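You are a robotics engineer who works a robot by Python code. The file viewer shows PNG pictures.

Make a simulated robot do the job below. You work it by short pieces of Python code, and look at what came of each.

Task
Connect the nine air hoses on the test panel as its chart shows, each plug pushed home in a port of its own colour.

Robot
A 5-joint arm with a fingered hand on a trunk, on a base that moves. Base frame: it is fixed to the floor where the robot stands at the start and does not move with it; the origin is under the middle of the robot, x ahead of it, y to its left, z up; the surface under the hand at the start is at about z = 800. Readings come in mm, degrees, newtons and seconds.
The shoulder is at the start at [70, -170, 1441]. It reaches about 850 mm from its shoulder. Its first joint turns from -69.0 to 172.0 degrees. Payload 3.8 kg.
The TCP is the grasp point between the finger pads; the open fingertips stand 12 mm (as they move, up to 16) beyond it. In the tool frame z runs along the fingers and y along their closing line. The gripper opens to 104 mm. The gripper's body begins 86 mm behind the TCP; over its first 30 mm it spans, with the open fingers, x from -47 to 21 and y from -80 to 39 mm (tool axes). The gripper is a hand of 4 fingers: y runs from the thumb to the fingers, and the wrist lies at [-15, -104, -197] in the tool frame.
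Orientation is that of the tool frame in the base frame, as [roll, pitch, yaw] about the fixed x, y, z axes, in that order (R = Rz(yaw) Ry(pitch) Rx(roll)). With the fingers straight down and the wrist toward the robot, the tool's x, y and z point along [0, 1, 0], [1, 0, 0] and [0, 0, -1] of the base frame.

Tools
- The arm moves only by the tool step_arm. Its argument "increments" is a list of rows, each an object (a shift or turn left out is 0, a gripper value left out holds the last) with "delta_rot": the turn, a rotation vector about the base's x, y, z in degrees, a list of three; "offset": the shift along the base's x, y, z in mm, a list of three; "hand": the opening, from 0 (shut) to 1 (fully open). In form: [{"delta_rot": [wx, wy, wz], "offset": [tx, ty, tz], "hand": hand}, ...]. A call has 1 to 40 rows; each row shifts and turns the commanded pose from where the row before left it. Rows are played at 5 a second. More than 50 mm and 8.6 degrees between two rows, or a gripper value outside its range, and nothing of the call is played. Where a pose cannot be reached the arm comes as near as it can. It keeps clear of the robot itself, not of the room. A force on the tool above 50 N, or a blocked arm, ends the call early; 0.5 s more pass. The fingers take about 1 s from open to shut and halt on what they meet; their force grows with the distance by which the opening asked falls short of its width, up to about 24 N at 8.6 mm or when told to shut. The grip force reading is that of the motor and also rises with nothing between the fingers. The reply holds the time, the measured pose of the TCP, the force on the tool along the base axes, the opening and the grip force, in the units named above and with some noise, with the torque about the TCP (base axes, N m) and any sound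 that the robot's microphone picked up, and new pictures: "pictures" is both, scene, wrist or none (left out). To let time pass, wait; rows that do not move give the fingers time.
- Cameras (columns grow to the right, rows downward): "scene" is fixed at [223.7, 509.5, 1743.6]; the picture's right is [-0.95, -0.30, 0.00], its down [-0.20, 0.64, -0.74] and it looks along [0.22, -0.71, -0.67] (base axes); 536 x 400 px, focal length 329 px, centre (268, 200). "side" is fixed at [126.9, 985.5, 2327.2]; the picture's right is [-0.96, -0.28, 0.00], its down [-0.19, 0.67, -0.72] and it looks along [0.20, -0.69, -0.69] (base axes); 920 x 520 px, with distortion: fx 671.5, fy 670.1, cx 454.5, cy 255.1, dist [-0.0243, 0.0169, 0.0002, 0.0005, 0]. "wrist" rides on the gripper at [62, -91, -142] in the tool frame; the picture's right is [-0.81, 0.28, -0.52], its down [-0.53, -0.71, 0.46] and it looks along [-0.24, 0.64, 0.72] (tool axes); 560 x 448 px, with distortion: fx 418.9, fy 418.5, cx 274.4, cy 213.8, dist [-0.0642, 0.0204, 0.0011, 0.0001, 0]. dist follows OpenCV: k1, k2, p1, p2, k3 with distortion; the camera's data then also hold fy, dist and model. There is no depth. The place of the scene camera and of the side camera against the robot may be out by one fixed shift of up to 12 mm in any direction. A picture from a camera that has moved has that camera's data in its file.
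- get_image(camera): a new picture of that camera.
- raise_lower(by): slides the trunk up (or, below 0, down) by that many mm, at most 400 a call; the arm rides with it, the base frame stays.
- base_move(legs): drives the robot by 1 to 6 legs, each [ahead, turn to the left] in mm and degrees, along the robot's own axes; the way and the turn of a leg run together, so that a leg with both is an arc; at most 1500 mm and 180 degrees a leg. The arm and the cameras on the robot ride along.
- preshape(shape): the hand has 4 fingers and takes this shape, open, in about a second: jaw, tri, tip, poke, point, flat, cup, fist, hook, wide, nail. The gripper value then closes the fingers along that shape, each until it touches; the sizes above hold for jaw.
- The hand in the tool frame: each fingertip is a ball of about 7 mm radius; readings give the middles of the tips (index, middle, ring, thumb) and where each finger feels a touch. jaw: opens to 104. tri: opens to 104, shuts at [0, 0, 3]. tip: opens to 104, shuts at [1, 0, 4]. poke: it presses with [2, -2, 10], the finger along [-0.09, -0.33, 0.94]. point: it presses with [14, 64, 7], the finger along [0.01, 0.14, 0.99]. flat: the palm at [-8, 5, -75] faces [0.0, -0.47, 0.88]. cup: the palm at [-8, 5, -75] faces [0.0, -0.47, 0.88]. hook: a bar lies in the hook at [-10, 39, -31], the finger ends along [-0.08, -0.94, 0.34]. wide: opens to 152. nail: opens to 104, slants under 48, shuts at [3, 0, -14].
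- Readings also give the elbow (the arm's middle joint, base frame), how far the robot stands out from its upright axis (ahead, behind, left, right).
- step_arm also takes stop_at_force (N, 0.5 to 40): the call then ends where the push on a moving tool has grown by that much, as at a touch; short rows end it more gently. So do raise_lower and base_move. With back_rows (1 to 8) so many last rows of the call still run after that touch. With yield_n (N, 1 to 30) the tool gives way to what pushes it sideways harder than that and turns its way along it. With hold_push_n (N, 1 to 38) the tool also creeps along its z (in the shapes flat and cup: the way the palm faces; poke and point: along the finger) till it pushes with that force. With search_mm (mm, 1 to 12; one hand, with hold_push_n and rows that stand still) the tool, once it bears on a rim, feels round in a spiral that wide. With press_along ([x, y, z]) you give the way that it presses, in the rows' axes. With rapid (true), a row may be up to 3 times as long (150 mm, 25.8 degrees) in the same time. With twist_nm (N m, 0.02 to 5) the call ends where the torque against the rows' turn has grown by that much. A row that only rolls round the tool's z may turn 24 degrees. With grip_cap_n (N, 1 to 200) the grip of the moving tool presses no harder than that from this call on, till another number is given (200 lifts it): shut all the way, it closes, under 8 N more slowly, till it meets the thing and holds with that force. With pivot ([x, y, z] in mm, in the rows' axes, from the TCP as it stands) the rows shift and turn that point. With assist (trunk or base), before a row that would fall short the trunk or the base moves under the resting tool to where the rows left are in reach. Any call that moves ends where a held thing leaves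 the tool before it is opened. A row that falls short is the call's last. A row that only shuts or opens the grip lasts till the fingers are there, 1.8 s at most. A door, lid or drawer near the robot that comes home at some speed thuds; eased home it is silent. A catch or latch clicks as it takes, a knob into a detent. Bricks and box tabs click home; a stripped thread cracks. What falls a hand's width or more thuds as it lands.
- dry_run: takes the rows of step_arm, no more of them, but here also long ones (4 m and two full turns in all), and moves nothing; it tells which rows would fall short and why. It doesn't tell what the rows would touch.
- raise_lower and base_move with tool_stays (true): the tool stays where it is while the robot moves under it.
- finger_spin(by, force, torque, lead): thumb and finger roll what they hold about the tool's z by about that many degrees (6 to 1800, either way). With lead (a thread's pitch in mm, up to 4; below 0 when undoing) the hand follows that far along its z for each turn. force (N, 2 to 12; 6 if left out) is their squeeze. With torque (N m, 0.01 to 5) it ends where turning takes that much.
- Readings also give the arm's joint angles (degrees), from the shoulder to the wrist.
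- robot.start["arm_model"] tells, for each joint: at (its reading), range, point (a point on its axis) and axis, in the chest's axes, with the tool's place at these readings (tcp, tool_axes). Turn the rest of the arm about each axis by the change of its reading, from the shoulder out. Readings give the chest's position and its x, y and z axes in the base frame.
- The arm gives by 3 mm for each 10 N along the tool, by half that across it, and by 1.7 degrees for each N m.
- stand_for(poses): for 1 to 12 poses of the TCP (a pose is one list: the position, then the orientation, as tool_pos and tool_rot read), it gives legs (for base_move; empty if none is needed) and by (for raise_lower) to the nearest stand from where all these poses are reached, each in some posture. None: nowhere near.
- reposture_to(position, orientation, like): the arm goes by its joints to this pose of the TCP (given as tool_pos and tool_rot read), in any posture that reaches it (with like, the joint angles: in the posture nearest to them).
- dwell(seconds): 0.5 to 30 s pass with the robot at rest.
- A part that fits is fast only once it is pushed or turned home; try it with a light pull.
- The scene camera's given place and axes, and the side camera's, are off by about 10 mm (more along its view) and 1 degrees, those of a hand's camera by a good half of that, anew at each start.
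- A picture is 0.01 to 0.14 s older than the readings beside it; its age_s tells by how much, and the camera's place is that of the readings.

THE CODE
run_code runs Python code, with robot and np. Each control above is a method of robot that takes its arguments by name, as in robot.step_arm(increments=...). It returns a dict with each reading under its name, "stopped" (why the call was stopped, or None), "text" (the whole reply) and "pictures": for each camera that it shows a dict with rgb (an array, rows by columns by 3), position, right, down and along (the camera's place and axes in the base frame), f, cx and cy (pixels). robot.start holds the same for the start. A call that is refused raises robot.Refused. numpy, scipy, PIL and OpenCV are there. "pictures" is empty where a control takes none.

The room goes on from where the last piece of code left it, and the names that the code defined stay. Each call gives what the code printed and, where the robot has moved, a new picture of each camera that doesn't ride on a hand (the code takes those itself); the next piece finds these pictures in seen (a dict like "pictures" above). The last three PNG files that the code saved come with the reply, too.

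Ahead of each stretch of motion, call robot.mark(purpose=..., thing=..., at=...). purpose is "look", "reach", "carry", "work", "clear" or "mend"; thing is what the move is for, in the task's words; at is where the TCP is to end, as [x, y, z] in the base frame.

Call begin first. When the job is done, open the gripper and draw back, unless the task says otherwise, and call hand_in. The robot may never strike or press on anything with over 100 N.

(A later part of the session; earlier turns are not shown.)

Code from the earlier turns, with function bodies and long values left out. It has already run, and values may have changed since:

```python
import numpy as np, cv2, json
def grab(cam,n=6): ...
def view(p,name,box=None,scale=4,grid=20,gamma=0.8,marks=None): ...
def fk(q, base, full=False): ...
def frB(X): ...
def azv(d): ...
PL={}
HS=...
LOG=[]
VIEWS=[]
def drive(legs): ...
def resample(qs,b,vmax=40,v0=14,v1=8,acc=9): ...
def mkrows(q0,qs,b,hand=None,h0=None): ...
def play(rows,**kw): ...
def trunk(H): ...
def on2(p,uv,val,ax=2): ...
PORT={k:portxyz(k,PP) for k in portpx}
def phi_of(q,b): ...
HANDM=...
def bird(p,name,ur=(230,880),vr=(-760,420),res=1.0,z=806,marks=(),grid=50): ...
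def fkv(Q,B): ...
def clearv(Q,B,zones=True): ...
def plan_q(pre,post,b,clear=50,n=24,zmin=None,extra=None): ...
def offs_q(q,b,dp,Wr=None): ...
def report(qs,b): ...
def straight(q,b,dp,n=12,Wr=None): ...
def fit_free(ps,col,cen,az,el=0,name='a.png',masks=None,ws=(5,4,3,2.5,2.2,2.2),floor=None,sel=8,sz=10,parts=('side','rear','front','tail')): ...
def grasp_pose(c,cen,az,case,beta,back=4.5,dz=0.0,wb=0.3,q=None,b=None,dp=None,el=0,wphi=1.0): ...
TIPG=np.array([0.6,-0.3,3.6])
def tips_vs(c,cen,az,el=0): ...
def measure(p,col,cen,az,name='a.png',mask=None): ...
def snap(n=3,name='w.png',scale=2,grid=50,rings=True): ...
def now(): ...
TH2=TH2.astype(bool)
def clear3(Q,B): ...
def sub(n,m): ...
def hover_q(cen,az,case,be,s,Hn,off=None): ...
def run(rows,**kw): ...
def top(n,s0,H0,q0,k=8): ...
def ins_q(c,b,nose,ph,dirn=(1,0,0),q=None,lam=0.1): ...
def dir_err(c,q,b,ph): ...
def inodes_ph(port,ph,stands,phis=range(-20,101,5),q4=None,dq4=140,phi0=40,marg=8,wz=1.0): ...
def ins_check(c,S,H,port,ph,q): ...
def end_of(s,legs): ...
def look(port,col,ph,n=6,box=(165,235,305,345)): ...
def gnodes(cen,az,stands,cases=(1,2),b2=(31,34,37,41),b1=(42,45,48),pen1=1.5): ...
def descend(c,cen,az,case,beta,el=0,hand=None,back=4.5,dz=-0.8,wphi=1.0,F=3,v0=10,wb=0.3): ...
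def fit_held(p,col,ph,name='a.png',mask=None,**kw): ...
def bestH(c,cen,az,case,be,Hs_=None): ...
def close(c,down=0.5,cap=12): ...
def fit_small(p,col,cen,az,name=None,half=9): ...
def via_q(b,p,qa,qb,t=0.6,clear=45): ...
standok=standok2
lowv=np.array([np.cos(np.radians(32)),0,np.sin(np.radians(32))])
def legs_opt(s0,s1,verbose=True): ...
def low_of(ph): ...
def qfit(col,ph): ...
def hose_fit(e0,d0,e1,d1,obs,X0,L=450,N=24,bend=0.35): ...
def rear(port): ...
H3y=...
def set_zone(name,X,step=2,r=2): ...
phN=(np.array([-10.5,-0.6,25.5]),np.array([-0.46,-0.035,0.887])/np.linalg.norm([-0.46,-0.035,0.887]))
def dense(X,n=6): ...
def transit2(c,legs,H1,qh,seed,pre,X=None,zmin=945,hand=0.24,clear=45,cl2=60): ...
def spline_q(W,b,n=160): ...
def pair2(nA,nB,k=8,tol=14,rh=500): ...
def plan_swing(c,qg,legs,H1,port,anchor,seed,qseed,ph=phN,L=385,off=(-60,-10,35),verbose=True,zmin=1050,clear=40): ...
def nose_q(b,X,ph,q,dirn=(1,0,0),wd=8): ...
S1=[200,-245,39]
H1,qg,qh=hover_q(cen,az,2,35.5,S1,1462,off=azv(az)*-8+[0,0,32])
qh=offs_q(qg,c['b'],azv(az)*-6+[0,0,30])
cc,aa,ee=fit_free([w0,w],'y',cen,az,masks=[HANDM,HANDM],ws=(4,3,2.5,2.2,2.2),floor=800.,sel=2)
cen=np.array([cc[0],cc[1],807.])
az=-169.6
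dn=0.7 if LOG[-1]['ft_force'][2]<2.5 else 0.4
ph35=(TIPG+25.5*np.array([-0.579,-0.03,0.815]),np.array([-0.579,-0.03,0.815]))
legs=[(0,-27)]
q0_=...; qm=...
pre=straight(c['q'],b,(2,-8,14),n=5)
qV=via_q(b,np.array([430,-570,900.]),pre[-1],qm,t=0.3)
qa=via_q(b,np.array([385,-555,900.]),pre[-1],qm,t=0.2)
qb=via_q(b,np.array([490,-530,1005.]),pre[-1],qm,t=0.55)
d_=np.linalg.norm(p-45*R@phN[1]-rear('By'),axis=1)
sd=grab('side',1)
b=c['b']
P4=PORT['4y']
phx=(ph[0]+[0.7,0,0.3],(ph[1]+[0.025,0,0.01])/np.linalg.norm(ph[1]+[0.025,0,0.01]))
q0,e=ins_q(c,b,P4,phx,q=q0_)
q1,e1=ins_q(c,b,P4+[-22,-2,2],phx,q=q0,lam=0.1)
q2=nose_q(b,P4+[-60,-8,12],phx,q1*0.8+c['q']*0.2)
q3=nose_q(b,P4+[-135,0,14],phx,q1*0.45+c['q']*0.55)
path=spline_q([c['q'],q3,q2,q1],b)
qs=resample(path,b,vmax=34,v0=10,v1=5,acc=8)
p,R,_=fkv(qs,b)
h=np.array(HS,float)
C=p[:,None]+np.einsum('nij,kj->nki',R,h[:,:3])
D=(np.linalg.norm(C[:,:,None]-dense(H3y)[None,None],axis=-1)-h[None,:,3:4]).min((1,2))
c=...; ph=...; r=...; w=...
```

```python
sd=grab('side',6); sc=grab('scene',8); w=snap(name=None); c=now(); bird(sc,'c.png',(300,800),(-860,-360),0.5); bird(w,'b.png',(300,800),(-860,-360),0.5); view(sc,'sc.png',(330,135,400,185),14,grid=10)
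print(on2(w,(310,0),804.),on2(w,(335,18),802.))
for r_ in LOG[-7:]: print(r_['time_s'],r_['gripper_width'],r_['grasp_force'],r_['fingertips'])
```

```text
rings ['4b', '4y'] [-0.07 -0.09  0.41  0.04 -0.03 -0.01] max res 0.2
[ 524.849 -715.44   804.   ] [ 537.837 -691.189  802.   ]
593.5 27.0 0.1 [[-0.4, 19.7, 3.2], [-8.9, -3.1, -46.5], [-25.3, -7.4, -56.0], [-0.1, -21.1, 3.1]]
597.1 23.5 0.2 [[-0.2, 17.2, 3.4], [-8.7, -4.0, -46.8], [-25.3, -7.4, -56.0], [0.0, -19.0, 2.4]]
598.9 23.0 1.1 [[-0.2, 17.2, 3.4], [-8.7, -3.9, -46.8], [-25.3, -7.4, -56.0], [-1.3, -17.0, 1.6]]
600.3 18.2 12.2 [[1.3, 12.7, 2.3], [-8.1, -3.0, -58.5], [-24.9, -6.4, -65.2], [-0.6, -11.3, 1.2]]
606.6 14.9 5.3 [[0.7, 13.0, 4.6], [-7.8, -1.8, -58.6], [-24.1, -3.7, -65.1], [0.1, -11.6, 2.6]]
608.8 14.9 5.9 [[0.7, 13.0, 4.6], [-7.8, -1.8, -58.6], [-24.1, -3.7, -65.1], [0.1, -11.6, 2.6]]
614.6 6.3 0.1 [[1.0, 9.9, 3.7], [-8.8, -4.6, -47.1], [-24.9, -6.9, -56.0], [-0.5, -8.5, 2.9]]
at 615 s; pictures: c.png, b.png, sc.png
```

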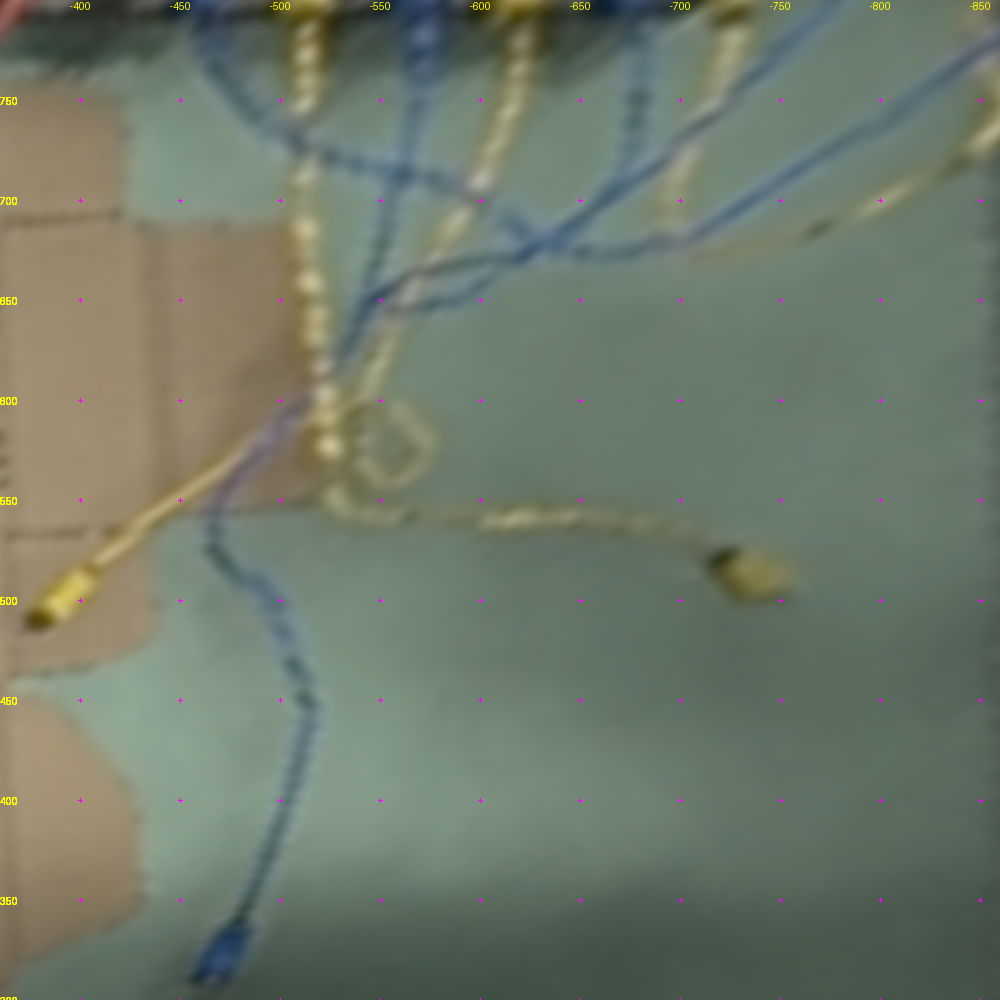

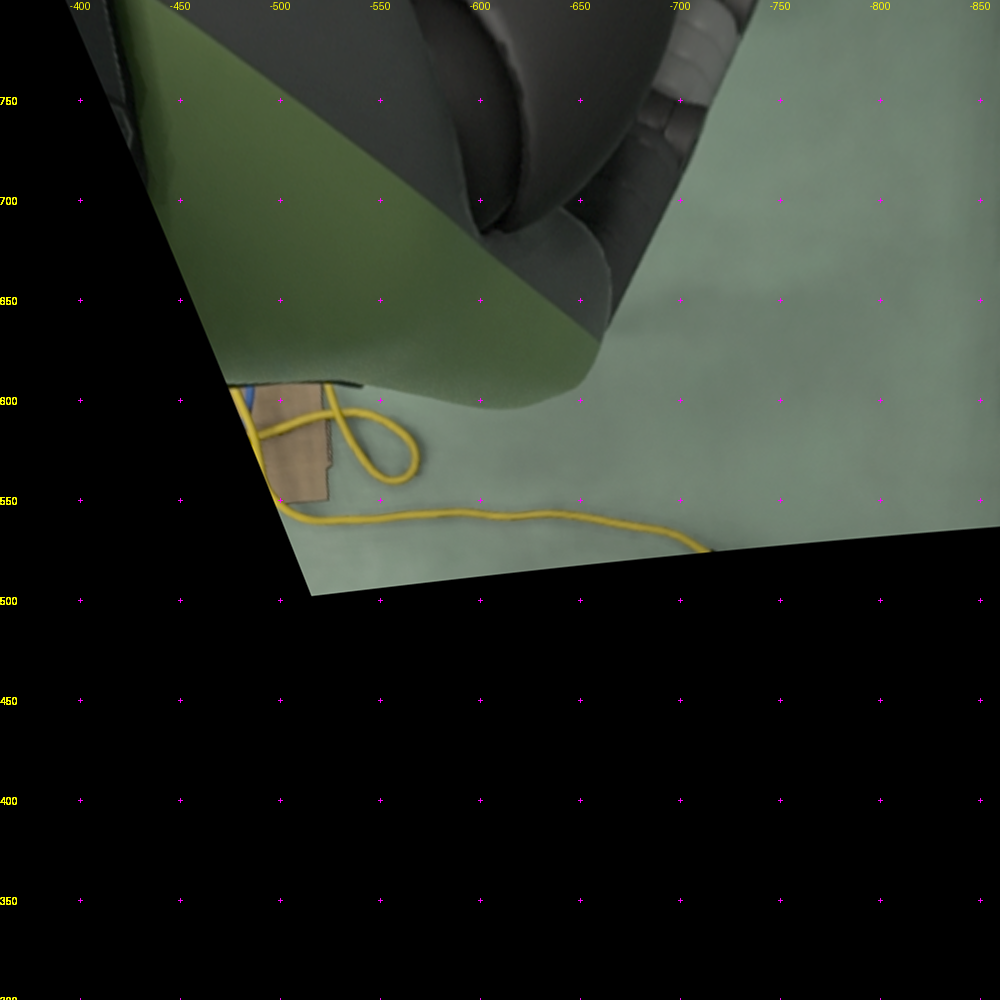

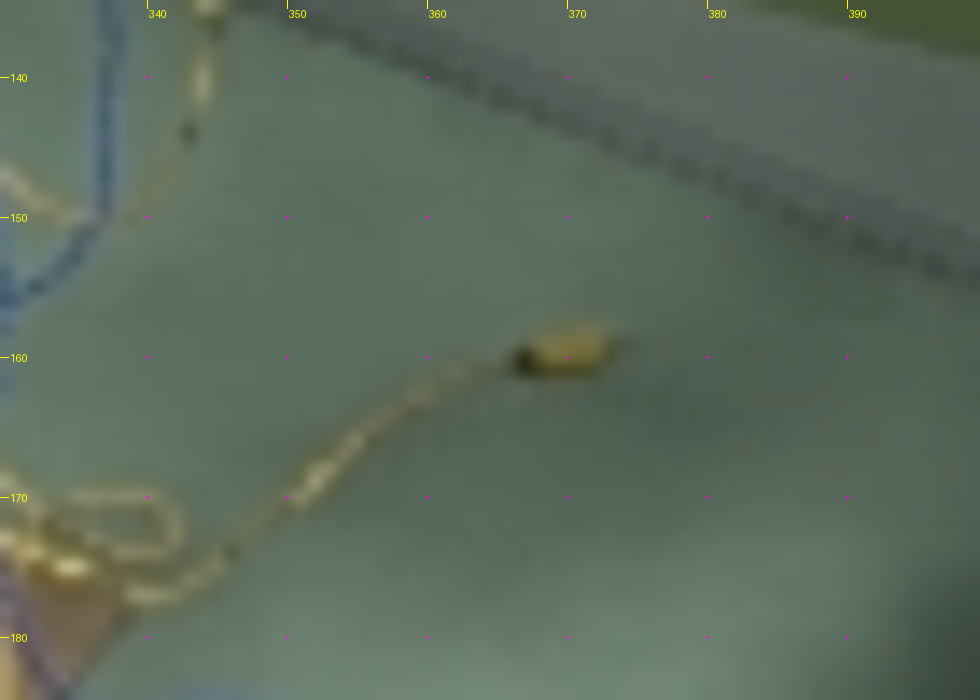

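```python
for r_ in LOG:
    if r_['time_s'] in(564.6,567.6,499.2,454.4,389.5): print(r_['time_s'],r_['gripper_width'],r_['grasp_force'],r_['fingertips'])
for a0 in(-108.,-120.,-130.): cen,az=fit_small(sc,'y',on2(sc,(370.2,159.3),807.),a0)
pts=[(311,1),(318,8),(325,13),(335,18),(350,23),(380,32)]; X=on2(w,np.array(pts),802.5); print(X.round(1).tolist()); view(w,'w.png',(290,0,390,50),10,grid=10)
```

```text
389.5 5.6 5.6 [[1.3, 10.8, 4.8], [-8.4, -2.3, -58.9], [-25.2, -4.8, -65.1], [-0.1, -12.2, 3.4]]
454.4 3.8 5.3 [[1.0, 12.1, 5.2], [-8.5, -2.7, -58.2], [-24.9, -5.0, -65.3], [2.7, -10.3, 3.0]]
499.2 5.5 5.9 [[0.9, 11.4, 4.5], [-8.9, -2.1, -57.5], [-25.2, -4.4, -64.6], [0.1, -13.3, 2.6]]
564.6 5.9 5.3 [[1.9, 11.1, 5.5], [-8.5, -1.8, -57.9], [-24.8, -4.2, -64.8], [1.4, -12.8, 2.7]]
567.6 4.3 5.6 [[1.1, 10.4, 4.9], [-8.5, -1.8, -57.9], [-24.8, -4.2, -64.8], [-0.2, -13.3, 3.5]]
small fit [ 510.8 -733.2 -122.1] 1.9
small fit [ 510.8 -733.3 -121.9] 1.901
small fit [ 510.8 -733.3 -121.8] 1.901
[[525.8, -714.7, 802.5], [531.0, -707.7, 802.5], [534.5, -700.8, 802.5], [537.8, -691.1, 802.5], [540.5, -677.0, 802.5], [544.9, -649.1, 802.5]]
at 615 s; pictures: w.png
```

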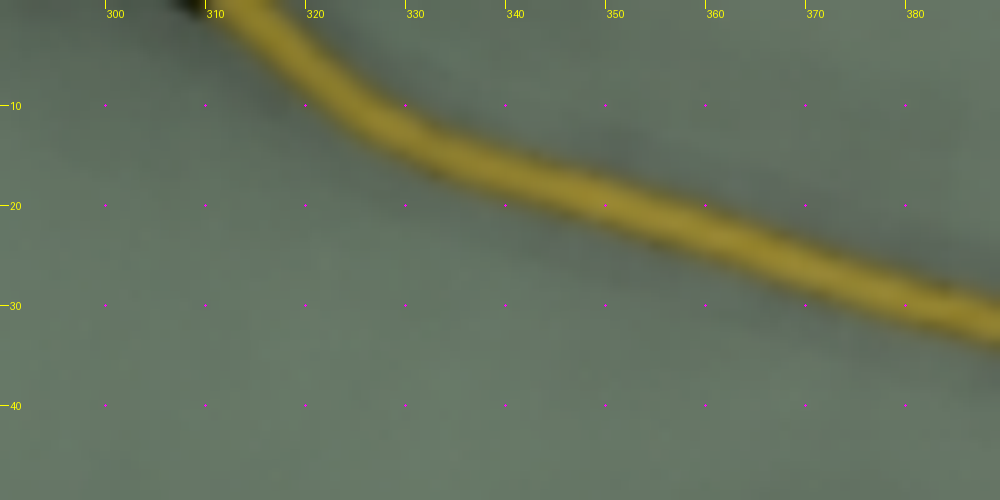

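```python
cen=np.array([513,-733.5,807.]); az=-124.; PL['Y2f']=(cen,az)
GF=np.array([[u,v,p] for u in range(60,261,20) for v in range(-550,-199,25) for p in np.arange(50,96,2.5)],float); GF=GF[standok(GF)]
nG=gnodes(cen,az,GF,cases=(2,),b2=(30.5,)); nG=sub(nG,nG['H']<=1470)
for j in np.argsort(nG['cs'])[:6]: print(nG['S'][j],nG['H'][j],nG['Q'][j].round(),nG['cs'][j].round(2),nG['nv'][j].round(2),nG['hf'][j].round(),nG['hz'][j].round())
GI=np.array([[u,v,p] for u in range(0,261,20) for v in range(-475,-149,25) for p in np.arange(5,46,5)],float); GI=GI[standok(GI)]
n4y=inodes_ph('4y',phN,GI,phis=range(70,96,5),phi0=80,q4=-110,dq4=22)
o=pair2(nG,n4y,k=10)
```

```text
[ 140. -425.   70.] 1436.0 [-37.  28.  65. -89.  86.] 2.09 [-0.04  0.02 -0.09 -0.58 -0.37  0.72] 16.0 3.0
[ 140.  -425.    72.5] 1452.0 [-35.  26.  58. -84.  87.] 2.09 [-0.04  0.02 -0.09 -0.57 -0.37  0.73] 16.0 2.0
[ 140. -400.   70.] 1444.0 [-37.  28.  59. -83.  86.] 2.09 [-0.04  0.02 -0.09 -0.59 -0.37  0.72] 16.0 3.0
[ 160. -300.   65.] 1420.0 [-45.  30.  60. -74.  87.] 2.1 [-0.05  0.01 -0.09 -0.55 -0.38  0.74] 16.0 4.0
[ 160. -350.   65.] 1412.0 [-45.  31.  70. -85.  87.] 2.12 [-0.05  0.02 -0.09 -0.56 -0.38  0.74] 16.0 3.0
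[ 140.  -400.    67.5] 1428.0 [-39.  29.  66. -88.  85.] 2.13 [-0.04  0.02 -0.09 -0.6  -0.36  0.71] 16.0 4.0
5.77 [ 120. -400.   65.] 1420.0 [-37.  32.  67. -89.  82.] 30.5 2.4 leg 110.0 -45.0 swing 283.0 | [ 200. -325.   20.] 1468.0 [-28.  55. 112. -58. -90.] 80 1.0 [ 0.06 -0.02  0.06  0.45  0.89  0.07]
5.79 [ 120.  -400.    67.5] 1436.0 [-35.  30.  60. -85.  83.] 30.5 2.3 leg 110.0 -47.5 swing 305.0 | [ 200. -325.   20.] 1468.0 [-28.  55. 112. -58. -90.] 80 1.0 [ 0.06 -0.02  0.06  0.45  0.89  0.07]
5.86 [ 100.  -425.    67.5] 1436.0 [-32.  31.  59. -87.  81.] 30.5 2.5 leg 141.0 -47.5 swing 273.0 | [ 200. -325.   20.] 1468.0 [-28.  55. 112. -58. -90.] 80 1.0 [ 0.06 -0.02  0.06  0.45  0.89  0.07]
5.9 [ 140. -400.   70.] 1444.0 [-37.  28.  59. -83.  86.] 30.5 2.1 leg 156.0 -60.0 swing 367.0 | [ 260. -300.   10.] 1460.0 [ -26.   49.  118.  -58. -103.] 80 0.9 [ 0.06 -0.04  0.05  0.55  0.81  0.21]
5.9 [ 140.  -425.    67.5] 1420.0 [-39.  29.  71. -93.  85.] 30.5 2.1 leg 78.0 -47.5 swing 337.0 | [ 200. -375.   20.] 1476.0 [-22.  45. 115. -62. -97.] 75 0.9 [ 0.05 -0.05  0.06  0.53  0.81  0.26]
5.93 [ 140.  -400.    67.5] 1428.0 [-39.  29.  66. -88.  85.] 30.5 2.1 leg 156.0 -57.5 swing 346.0 | [ 260. -300.   10.] 1460.0 [ -26.   49.  118.  -58. -103.] 80 0.9 [ 0.06 -0.04  0.05  0.55  0.81  0.21]
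5.94 [ 140.  -425.    67.5] 1420.0 [-39.  29.  71. -93.  85.] 30.5 2.1 leg 125.0 -52.5 swing 334.0 | [ 240. -350.   15.] 1476.0 [ -25.   45.  118.  -60. -100.] 75 0.8 [ 0.06 -0.04  0.05  0.53  0.81  0.26]
5.94 [ 140. -400.   70.] 1444.0 [-37.  28.  59. -83.  86.] 30.5 2.1 leg 95.0 -50.0 swing 341.0 | [ 200. -325.   20.] 1468.0 [-28.  55. 112. -58. -90.] 80 1.0 [ 0.06 -0.02  0.06  0.45  0.89  0.07]
5.96 [ 140. -425.   70.] 1436.0 [-37.  28.  65. -89.  86.] 30.5 2.1 leg 78.0 -50.0 swing 359.0 | [ 200. -375.   20.] 1476.0 [-22.  45. 115. -62. -97.] 75 0.9 [ 0.05 -0.05  0.06  0.53  0.81  0.26]
5.97 [ 120. -400.   70.] 1452.0 [-33.  28.  52. -80.  84.] 30.5 2.4 leg 110.0 -50.0 swing 327.0 | [ 200. -325.   20.] 1468.0 [-28.  55. 112. -58. -90.] 80 1.0 [ 0.06 -0.02  0.06  0.45  0.89  0.07]
at 615 s; pictures: none, as the robot has not moved
```

```python
def px_(pts,box,s): return np.array(pts,float)/s+box-0.5
view(sd,'sd.png',(470,110,600,260),7,grid=10); view(sc,'sc.png',(280,90,380,190),9,grid=10)
ypx=px_([(230,193),(280,215),(310,260),(335,305),(355,327),(410,327),(428,350),(425,400),(405,438),(370,448),(330,420),(290,382)],[470,110],5)
bpx=px_([(315,210),(350,235),(370,280),(378,350),(378,420),(372,458),(335,492),(280,508),(230,530),(180,553),(120,562),(80,555),(52,542)],[470,110],5)
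v1=[v for v in VIEWS if v['r']['time_s']==608.8][-1]; v2=w
H3y=hose_fit(rear('3y'),(-1,0,0),rear('Dy'),(-1,0,0),[(sd,ypx,3),(v2,[(408,297),(422,325),(428,370),(427,410),(423,445)],2)],H3y[1:-1],L=440); print(H3y.round().astype(int).tolist())
HB2=hose_fit(rear('4b'),(-1,0,0),rear('Bb'),(-1,0,0),[(sd,bpx,3),(v1,[(353,337),(350,360),(353,385),(363,400)],2)],[[660,-650,970],[620,-590,900],[660,-480,860]],L=440); print(HB2.round().astype(int).tolist())
```

```text
res [np.float64(0.3), np.float64(0.2)]
[[737, -567, 1064], [719, -567, 1065], [701, -571, 1061], [687, -574, 1050], [678, -577, 1034], [672, -582, 1018], [669, -590, 1002], [667, -599, 986], [665, -608, 970], [662, -621, 958], [658, -637, 950], [654, -654, 943], [650, -670, 935], [645, -681, 922], [641, -687, 905], [639, -687, 887], [638, -683, 869], [638, -675, 853], [644, -663, 840], [656, -652, 835], [672, -644, 840], [687, -642, 849], [703, -641, 859], [719, -640, 867], [737, -639, 871]]
res [np.float64(2.3), np.float64(1.0)]
[[737, -676, 987], [720, -679, 987], [703, -675, 981], [688, -667, 974], [675, -657, 965], [664, -645, 956], [653, -634, 947], [643, -622, 938], [633, -609, 929], [623, -596, 921], [614, -581, 913], [608, -565, 907], [606, -548, 904], [608, -530, 902], [615, -512, 902], [623, -496, 903], [632, -480, 901], [641, -464, 898], [649, -449, 892], [659, -435, 886], [671, -422, 881], [685, -411, 876], [701, -402, 873], [718, -397, 872], [736, -394, 871]]
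at 615 s; pictures: sd.png, sc.png
```

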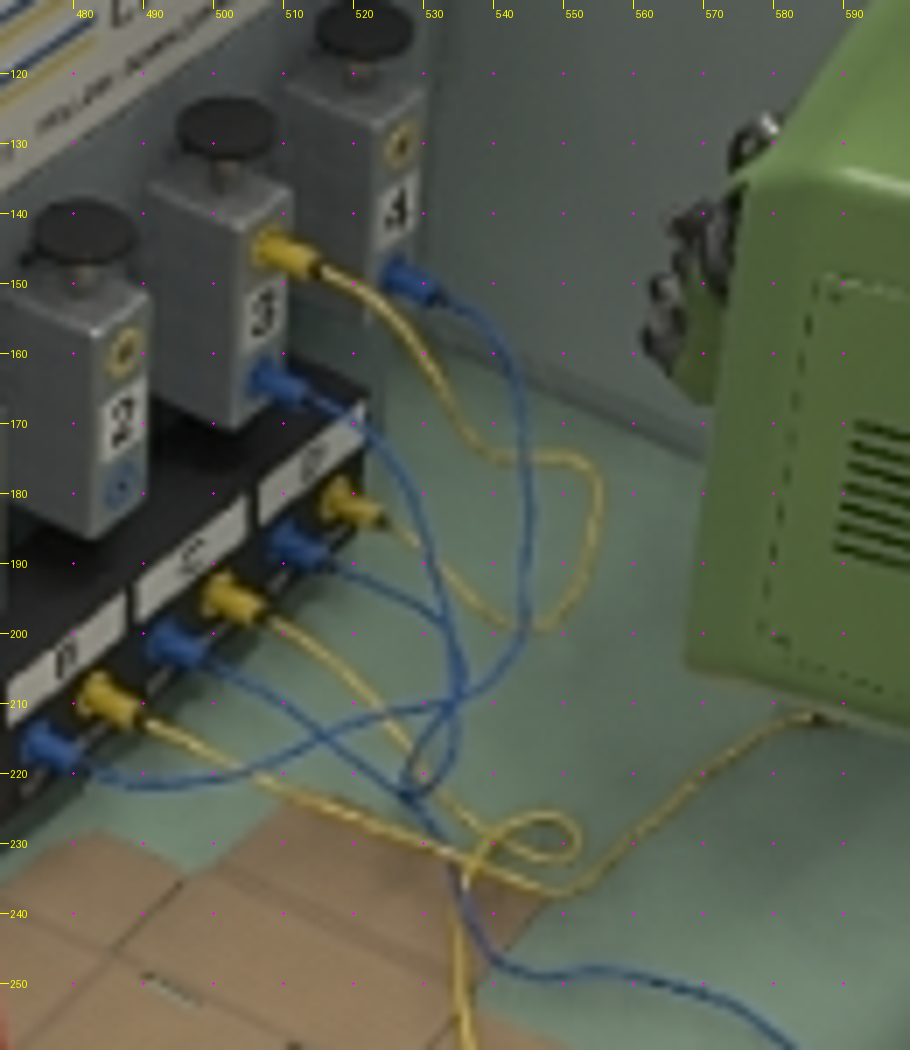

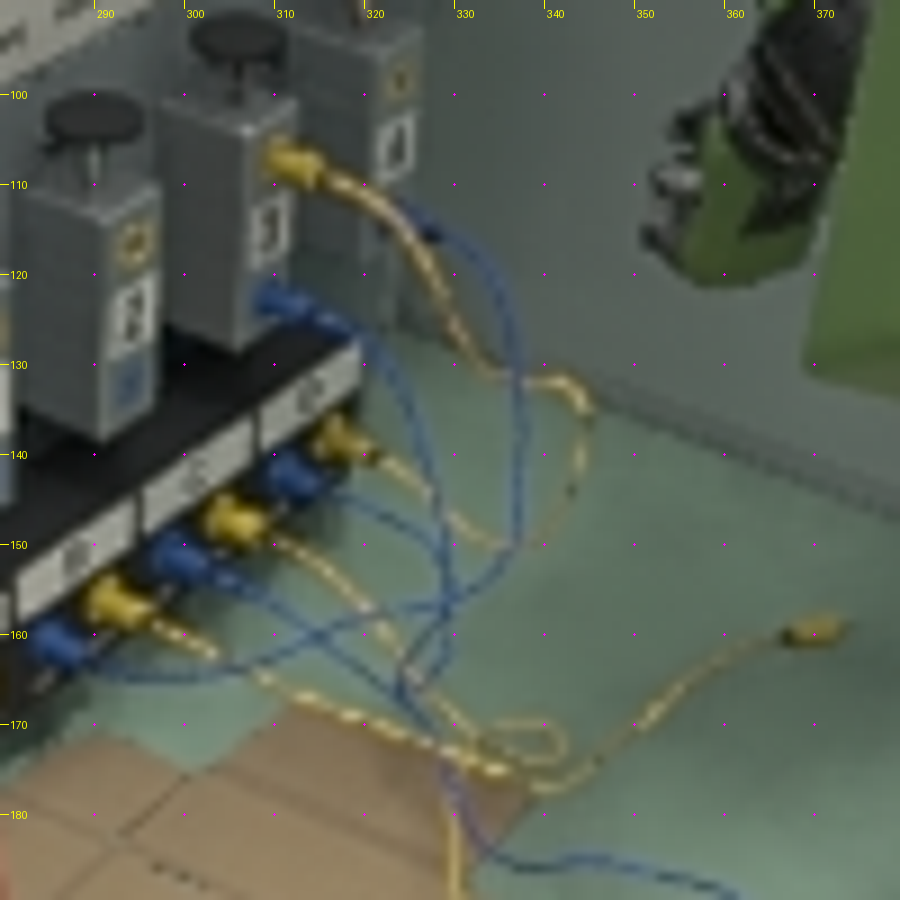

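```python
set_zone('h3y',H3y,r=6); set_zone('hB2',HB2,r=6); b=c['b']
for S_ in([140,-400,68],[140,-375,68],[160,-350,65],[160,-325,66],[150,-350,67]):
    l_,c_=legs_opt(b,S_); H_,qg,qh=hover_q(cen,az,2,30.5,S_,1430,off=azv(az)*-8+[0,0,32]); print('   ',H_,qg.round(),qh.round(),[float(x[0].round()) for x in clear3(qg,np.r_[S_,H_])])
S1=[150,-350,67]; legs,_=legs_opt(b,S1); H1,qg,qh=hover_q(cen,az,2,30.5,S1,1430,off=azv(az)*-8+[0,0,32])
pre=np.array([c['q'],c['q']+[0,-1,0,-1,2.]]); rows,qm=transit2(c,legs,H1,qh,[-56,35,105,-100,20],pre,X=cen,zmin=950,hand=None,cl2=50)
```

```text
[ 140. -400.   68.] 1472 [[-225.0, -40.0], [314.0, 4.0], [-146.0, 92.0]]
    1429.0 [-38.  29.  64. -86.  85.] [-43.  31.  75. -93.  87.] [11.0, 30.0, 64.0, 164.0]
[ 140. -375.   68.] 1073 [[25.0, -40.0], [42.0, 52.0], [-180.0, 44.0]]
    1434.0 [-39.  29.  60. -81.  85.] [-44.  31.  71. -89.  87.] [11.0, 30.0, 65.0, 164.0]
[ 160. -350.   65.] 1040 [[50.0, -40.0], [15.0, 52.0], [-144.0, 41.0]]
    1410.0 [-45.  30.  69. -84.  87.] [-50.  33.  79. -91.  89.] [11.0, 29.0, 64.0, 172.0]
Traceback (most recent call last):
  File "code375", line 3, in <module>
    l_,c_=legs_opt(b,S_); H_,qg,qh=hover_q(cen,az,2,30.5,S_,1430,off=azv(az)*-8+[0,0,32]); print('   ',H_,qg.round(),qh.round(),[float(x[0].round()) for x in clear3(qg,np.r_[S_,H_])])
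          ~~~~~~~~^^^^^^
  File "code252", line 18, in legs_opt
    c_,l=min(best,key=lambda b:b[0])
         ~~~^^^^^^^^^^^^^^^^^^^^^^^^
ValueError: min() iterable argument is empty
at 615 s; pictures: none, as the robot has not moved
```

```python
GF=np.array([[u,v,p] for u in range(0,201,20) for v in range(-550,-199,25) for p in np.arange(55,96,2.5)],float); GF=GF[standok(GF)]
nG=gnodes(cen,az,GF,cases=(2,),b2=(30.5,)); nG=sub(nG,nG['H']<=1476); js=top(nG,b,b[3],c['q'],k=10)
```

```text
7 4.87 case 2 [ 160. -275.   65.] 1420.0 [-46.  31.  55. -69.  87.] x 30.5 cs 1.57 cl 16.0 30.0 null [-0.04  0.   -0.09 -0.55 -0.38  0.74] legs [-13.  17. -37.  36.]
13 4.92 case 2 [ 160. -275.   62.] 1404.0 [-48.  33.  62. -74.  87.] x 30.5 cs 1.63 cl 17.0 29.0 null [-0.05  0.01 -0.09 -0.56 -0.38  0.74] legs [-19.  25. -30.  25.]
32 5.01 case 2 [ 160. -275.   60.] 1396.0 [-49.  35.  67. -76.  86.] x 30.5 cs 1.75 cl 16.0 29.0 null [-0.05  0.01 -0.1  -0.58 -0.37  0.72] legs [-16.  24. -33.  24.]
54 5.08 case 2 [ 180. -250.   55.] 1372.0 [-54.  38.  75. -79.  86.] x 30.5 cs 1.87 cl 15.0 30.0 null [-0.05  0.01 -0.1  -0.58 -0.37  0.73] legs [-15.   8.  -3.  34.]
56 5.11 case 2 [ 160. -275.   58.] 1388.0 [-49.  36.  70. -79.  85.] x 30.5 cs 1.89 cl 16.0 30.0 null [-0.05  0.01 -0.1  -0.61 -0.36  0.71] legs [-13.  23. -36.  23.]
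41 5.11 case 2 [ 140. -300.   65.] 1428.0 [-41.  31.  53. -71.  85.] x 30.5 cs 1.82 cl 16.0 30.0 null [-0.04  0.   -0.1  -0.61 -0.36  0.71] legs [-21.  25. -61.  28.]
31 5.11 case 2 [ 140. -325.   65.] 1428.0 [-41.  31.  58. -76.  84.] x 30.5 cs 1.74 cl 15.0 30.0 null [-0.04  0.01 -0.1  -0.61 -0.36  0.71] legs [ -1.  33. -98.  19.]
27 5.12 case 2 [ 140. -325.   68.] 1436.0 [-40.  30.  53. -73.  86.] x 30.5 cs 1.73 cl 16.0 29.0 null [-0.04  0.01 -0.1  -0.59 -0.37  0.72] legs [ -6.  33. -94.  22.]
47 5.13 case 2 [ 140. -300.   62.] 1412.0 [-44.  34.  61. -76.  84.] x 30.5 cs 1.84 cl 17.0 29.0 null [-0.04  0.01 -0.1  -0.62 -0.36  0.7 ] legs [-17.  25. -64.  25.]
55 5.15 case 2 [ 140. -275.   62.] 1412.0 [-44.  34.  56. -71.  84.] x 30.5 cs 1.88 cl 17.0 29.0 null [-0.04  0.   -0.1  -0.61 -0.36  0.7 ] legs [-56.  25. -10.  25.]
at 615 s; pictures: none, as the robot has not moved
```

```python
legs=[(-50,51)]; S1=end_of(b,legs); H1,qg,qh=hover_q(cen,az,2,30.5,S1,1412,off=azv(az)*-8+[0,0,32]); print(S1,H1,qg.round(),qh.round())
pre=np.array([c['q'],c['q']+[0,-1,0,-1,2.]]); rows,qm=transit2(c,legs,H1,qh,[-56,35,105,-100,20],pre,X=cen,zmin=940,hand=None,cl2=50)
cx=dict(c); cx['b']=np.r_[S1,H1]
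for lg,H_ in(([(50,-46)],1440),([(50,-50)],1440),([(90,-50)],1440),([(0,-45)],1440),([(50,-50)],H1)):
    _,q0_,_=plan_swing(cx,qg,lg,H_,'4y',rear('By'),[-50,60,130,-90,-30],[-20,50,103,-52,-105],zmin=1020,L=378,off=(-60,-5,15)); ins_check(c,end_of(S1,lg),H_,'4y',phN,q0_)
```

```text
[ 158.536 -273.658   63.46 ] 1412.0 [-46.  32.  57. -71.  86.] [-52.  34.  69. -78.  89.]
mid [ -58.   36.  110. -104.   16.] clear 50.0 184.0 hand [ 174. -701.  989.] [ 369. -669.  989.] [ 499. -579.  940.] seen [180. 200. 356.]
rows 21 env [ 88  91  92  93  96  99 102 107 112 117 123 129 136 143 150 150 150 146 144 144 144] self 184.0
  path [[601, -670, 1082], [563, -681, 1068], [490, -694, 1044], [413, -701, 1024], [335, -705, 1007], [256, -708, 994], [190, -704, 989]] [ 174. -701.  989.]
every row is in reach
6.62 qm [-62.  72. 135. -88. -19.] hand [ 665. -351. 1020.] [ 599. -541. 1020.] [ 492. -660. 1048.] nose [ 1.  -0.  -0.1] [ 0.7 -0.7 -0.1] low z -0.35 tether 211.0 378.0 clear 40.0 | ins [-35.  68. 108. -53. -83.] 88.0 S [ 196. -242.   17. 1440.]
1440 [-47.  80. 113. -52. -64.] [-34.  68. 108. -53. -83.] [-27.  62. 105. -55. -95.] e 0.0 0.01 phi 83.6 88.8 dir [-0.6 -2.6] [0. 0.] [0.  0.1] clear [24.0, -3.0, 129.0, 291.0]
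7.07 qm [-54.  67. 136. -83. -38.] hand [ 670. -292. 1020.] [ 621. -508. 1020.] [ 511. -648. 1048.] nose [ 1.   0.2 -0.1] [ 0.8 -0.6 -0.1] low z -0.35 tether 234.0 365.0 clear 40.0 | ins [ -22.   56.  107.  -56. -104.] 89.5 S [ 196. -244.   13. 1440.]
1440 [-33.  65. 112. -54. -88.] [ -22.   56.  107.  -56. -104.] [ -17.   52.  104.  -57. -110.] e 0.0 0.0 phi 86.5 88.1 dir [-0.  -0.1] [-0.  0.] [-0.  0.] clear [24.0, -4.0, 125.0, 265.0]
6.67 qm [-61.  73. 137. -83. -27.] hand [ 664. -316. 1020.] [ 619. -509. 1020.] [ 520. -634. 1048.] nose [ 1.   0.2 -0.1] [ 0.7 -0.7 -0.1] low z -0.35 tether 226.0 350.0 clear 40.0 | ins [-39.  73. 109. -49. -78.] 85.3 S [ 227. -219.   13. 1440.]
1440 [-42.  73. 114. -55. -78.] [-39.  73. 109. -48. -78.] [-29.  63. 106. -52. -94.] e 0.54 0.01 phi 87.5 89.9 dir [-1.3 -3.9] [-0.1 -0.3] [0.  0.1] clear [24.0, -3.0, 132.0, 292.0]
7.07 qm [-53.  67. 135. -83. -38.] hand [ 675. -292. 1020.] [ 619. -509. 1020.] [ 511. -652. 1048.] nose [ 1.   0.2 -0.1] [ 0.8 -0.6 -0.1] low z -0.35 tether 232.0 370.0 clear 40.0 | ins [ -20.   55.  105.  -59. -103.] 89.2 S [ 159. -274.   18. 1440.]
1440 [-29.  62. 110. -58. -91.] [ -20.   55.  105.  -59. -103.] [ -15.   52.  101.  -59. -108.] e 0.0 0.0 phi 88.2 88.2 dir [-0.  -0.1] [-0.  0.] [-0.  0.] clear [24.0, -4.0, 124.0, 267.0]
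6.87 qm [-57.  71. 136. -81. -35.] hand [ 670. -293. 1020.] [ 620. -508. 1020.] [ 511. -648. 1020.] nose [ 1.   0.2 -0.1] [ 0.8 -0.6 -0.1] low z -0.35 tether 233.0 354.0 clear 40.0 | ins [ -24.   60.  111.  -61. -102.] 86.3 S [ 196. -244.   13. 1412.]
1412.0 [-36.  72. 116. -59. -83.] [ -23.   60.  111.  -61. -102.] [ -18.   56.  108.  -61. -109.] e 0.0 0.0 phi 89.7 85.1 dir [-0.  -0.1] [-0.  0.] [-0.  0.] clear [24.0, -5.0, 119.0, 270.0]
at 615 s; pictures: scene, side
```

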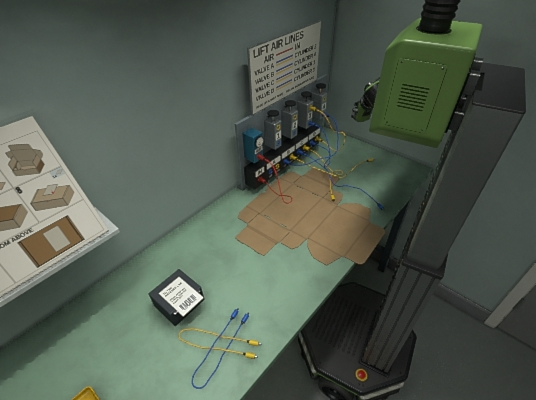

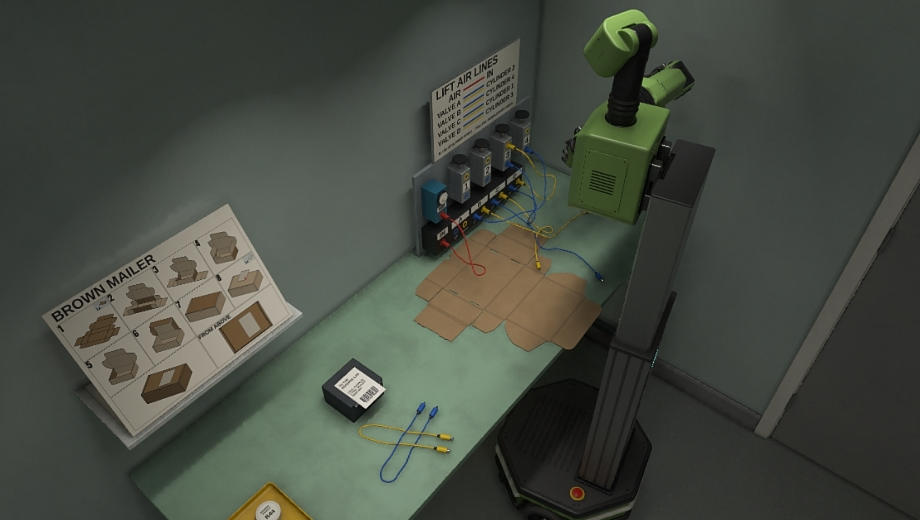

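```python
rows[0]['hand']=0.24; robot.mark(purpose='mend',thing='fallen yellow plug: pick it up again',at=list(frB(cen)))
r=run(rows); drive(legs); w=snap(name=None); c=now(); w0=w
view(w,'w.png',None,1.5,grid=50); cen,az=measure(w,'y',cen,az,mask=HANDM); print(cen,az,bestH(c,cen,az,2,30.5))
```

```text
t 619.2 stopped: None | p [ 173.9 -702.4  986.3] q [ -58.1   36.2  109.9 -103.8   15.7] b [ 197.2 -244.7   12.5 1461. ] | F [ 0.4 -0.1  0.3] w 20.7 g 0.0 | fk err [ 0.1 -0.6 -2.4] [0. 0. 0.]
    {"joints allow a turn about the tool's z of": [0.0, 0.0]}
t 621.9 stopped: None | p [ 498.8 -582.7  987.6] q [ -58.1   36.2  109.9 -103.8   15.7] b [ 159.8 -273.6   63.3 1459.7] | F [-0.2 -0.2 -0.8] w 20.7 g 0.1 | fk err [-0.4 -2.1  0.2] [0.  0.1 0. ]
bench fit [ 512.2 -732.9 -121.1   -0.1] n 93 rms 0.46 {'front': 0.01, 'tside': 0.21, 'junc': -0.38, 'tend': -2.03, 'tbase': -0.48, 'side': -0.0, 'rear': -0.05}
[ 512.2  -732.91  807.  ] -121.14984076428503 (np.float64(1.5500000000000003), np.float64(1387.7), {'e': 0.0, 'beta': 30.8, 'phi': -0.1, 'yaw': 0.1}, array([-52.,  33.,  67., -74.,  88.]))
at 622 s; pictures: scene, side, w.png, a.png
```

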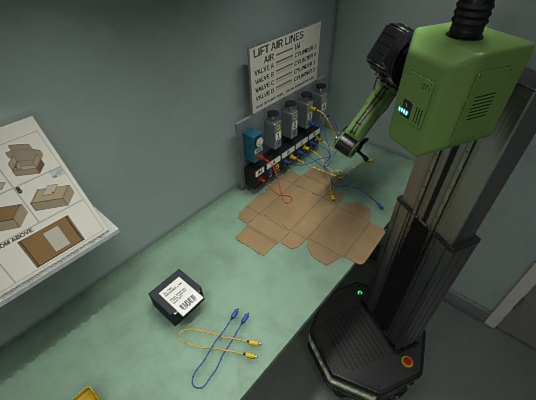

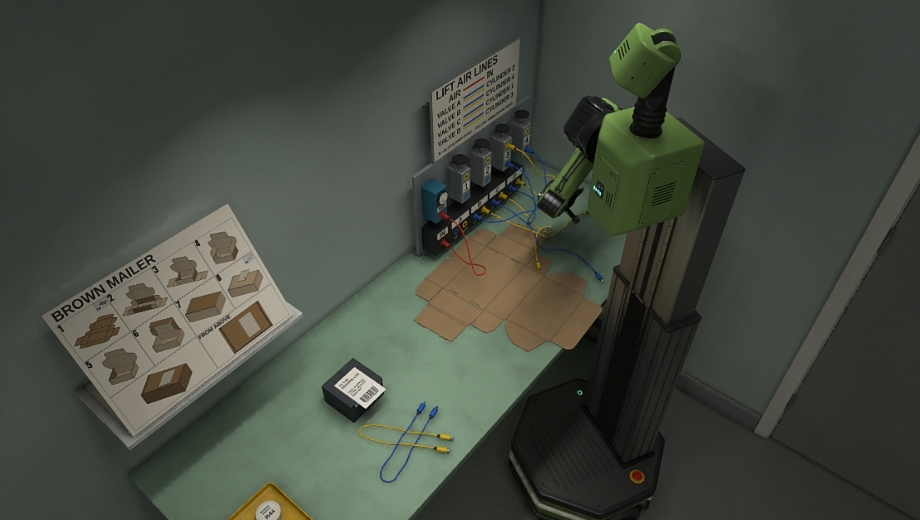

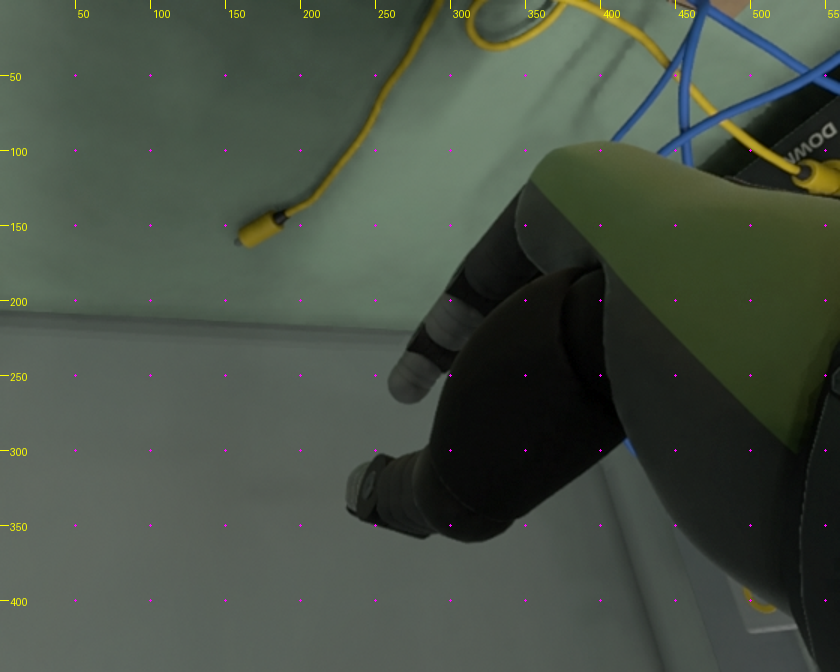

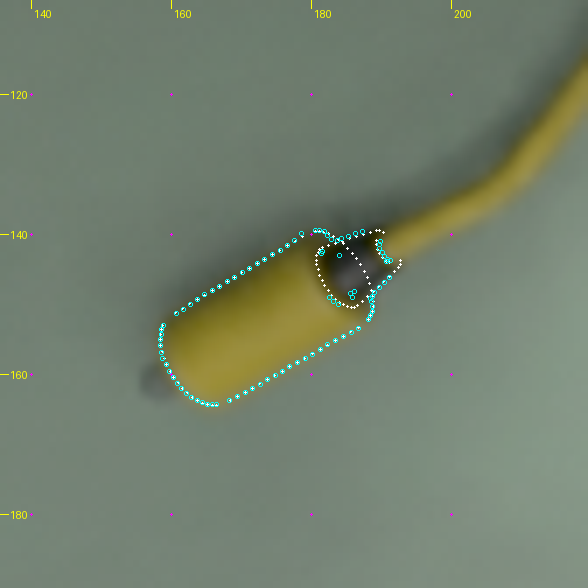

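```python
H1=1396; print(clearv(c['q'],np.r_[c['b'][:3],H1])[0]); assert clearv(c['q'],np.r_[c['b'][:3],H1])[0][0]>25
trunk(H1); c=now()
qg,info=grasp_pose(c,cen,az-0.7,2,30.5,dz=1.5,q=qg,wb=0.3); qh=offs_q(qg,c['b'],azv(az)*-6+[0,0,30]); print(info,qh.round())
path=plan_q([c['q']],[offs_q(qh,c['b'],[-12,0,22]),qh],c['b'],clear=32); qs=resample(path,c['b'],vmax=44); report(qs,c['b']); assert clearv(qs,c['b'])[0].min()>10
r=run(mkrows(c['q'],qs,c['b'])); w=snap(name=None); c=now()
cc,aa,ee=fit_free([w0,w],'y',cen,az,masks=[HANDM,HANDM],ws=(4,3,2.5,2.2,2.2),floor=800.,sel=2); view(w,'w.png',None,1.5,grid=50); print(r['fingertips'])
b=c['b']; qg,info=grasp_pose(c,cc,aa,2,30.5,dz=-1.5,q=qg,wb=0.3); print(info)
```

```text
[46.377]
t 623.2 stopped: None | p [ 498.5 -581.7  924.9] q [ -58.1   36.2  109.8 -103.7   15.7] b [ 159.6 -274.7   63.2 1397.7] | F [-0.2 -0.3 -0.7] w 20.7 g 0.1 | fk err [-0.2  0.9 -0.2] [ 0.1  0.  -0. ]
{'e': 0.0, 'beta': 31.0, 'phi': -0.1, 'yaw': 0.3} [-56.  35.  75. -79.  91.]
rows 14 env [45 41 39 37 36 35 33 32 34 32 32 30 26 21] self 186.0
  path [[498, -587, 923], [495, -606, 912], [487, -637, 893], [485, -666, 877], [491, -690, 864], [505, -711, 854], [517, -721, 846]] [ 520. -722.  842.]
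t 626.5 stopped: None | p [ 518.8 -721.4  839.1] q [-56.2  35.1  74.3 -78.7  90.1] b [ 159.6 -274.7   63.2 1397.7] | F [-0.9  0.1 -0.5] w 20.7 g 0.1 | fk err [-1.   0.6 -1.4] [ 0.  -0.  -0.1]
    {"joints allow a turn about the tool's z of": [0.0, 0.0]}
free fit [ 511.7 -732.4  807.7 -122.5    1.2   -0.1] n [92, 103] rms 0.46
[[0.0, 19.4, 4.0], [-9.8, -2.6, -47.2], [-24.5, -6.6, -55.1], [-0.4, -19.6, 2.8]]
{'e': 0.0, 'beta': 30.7, 'phi': -0.0, 'yaw': 0.1}
at 626 s; pictures: scene, side, a.png, w.png
```

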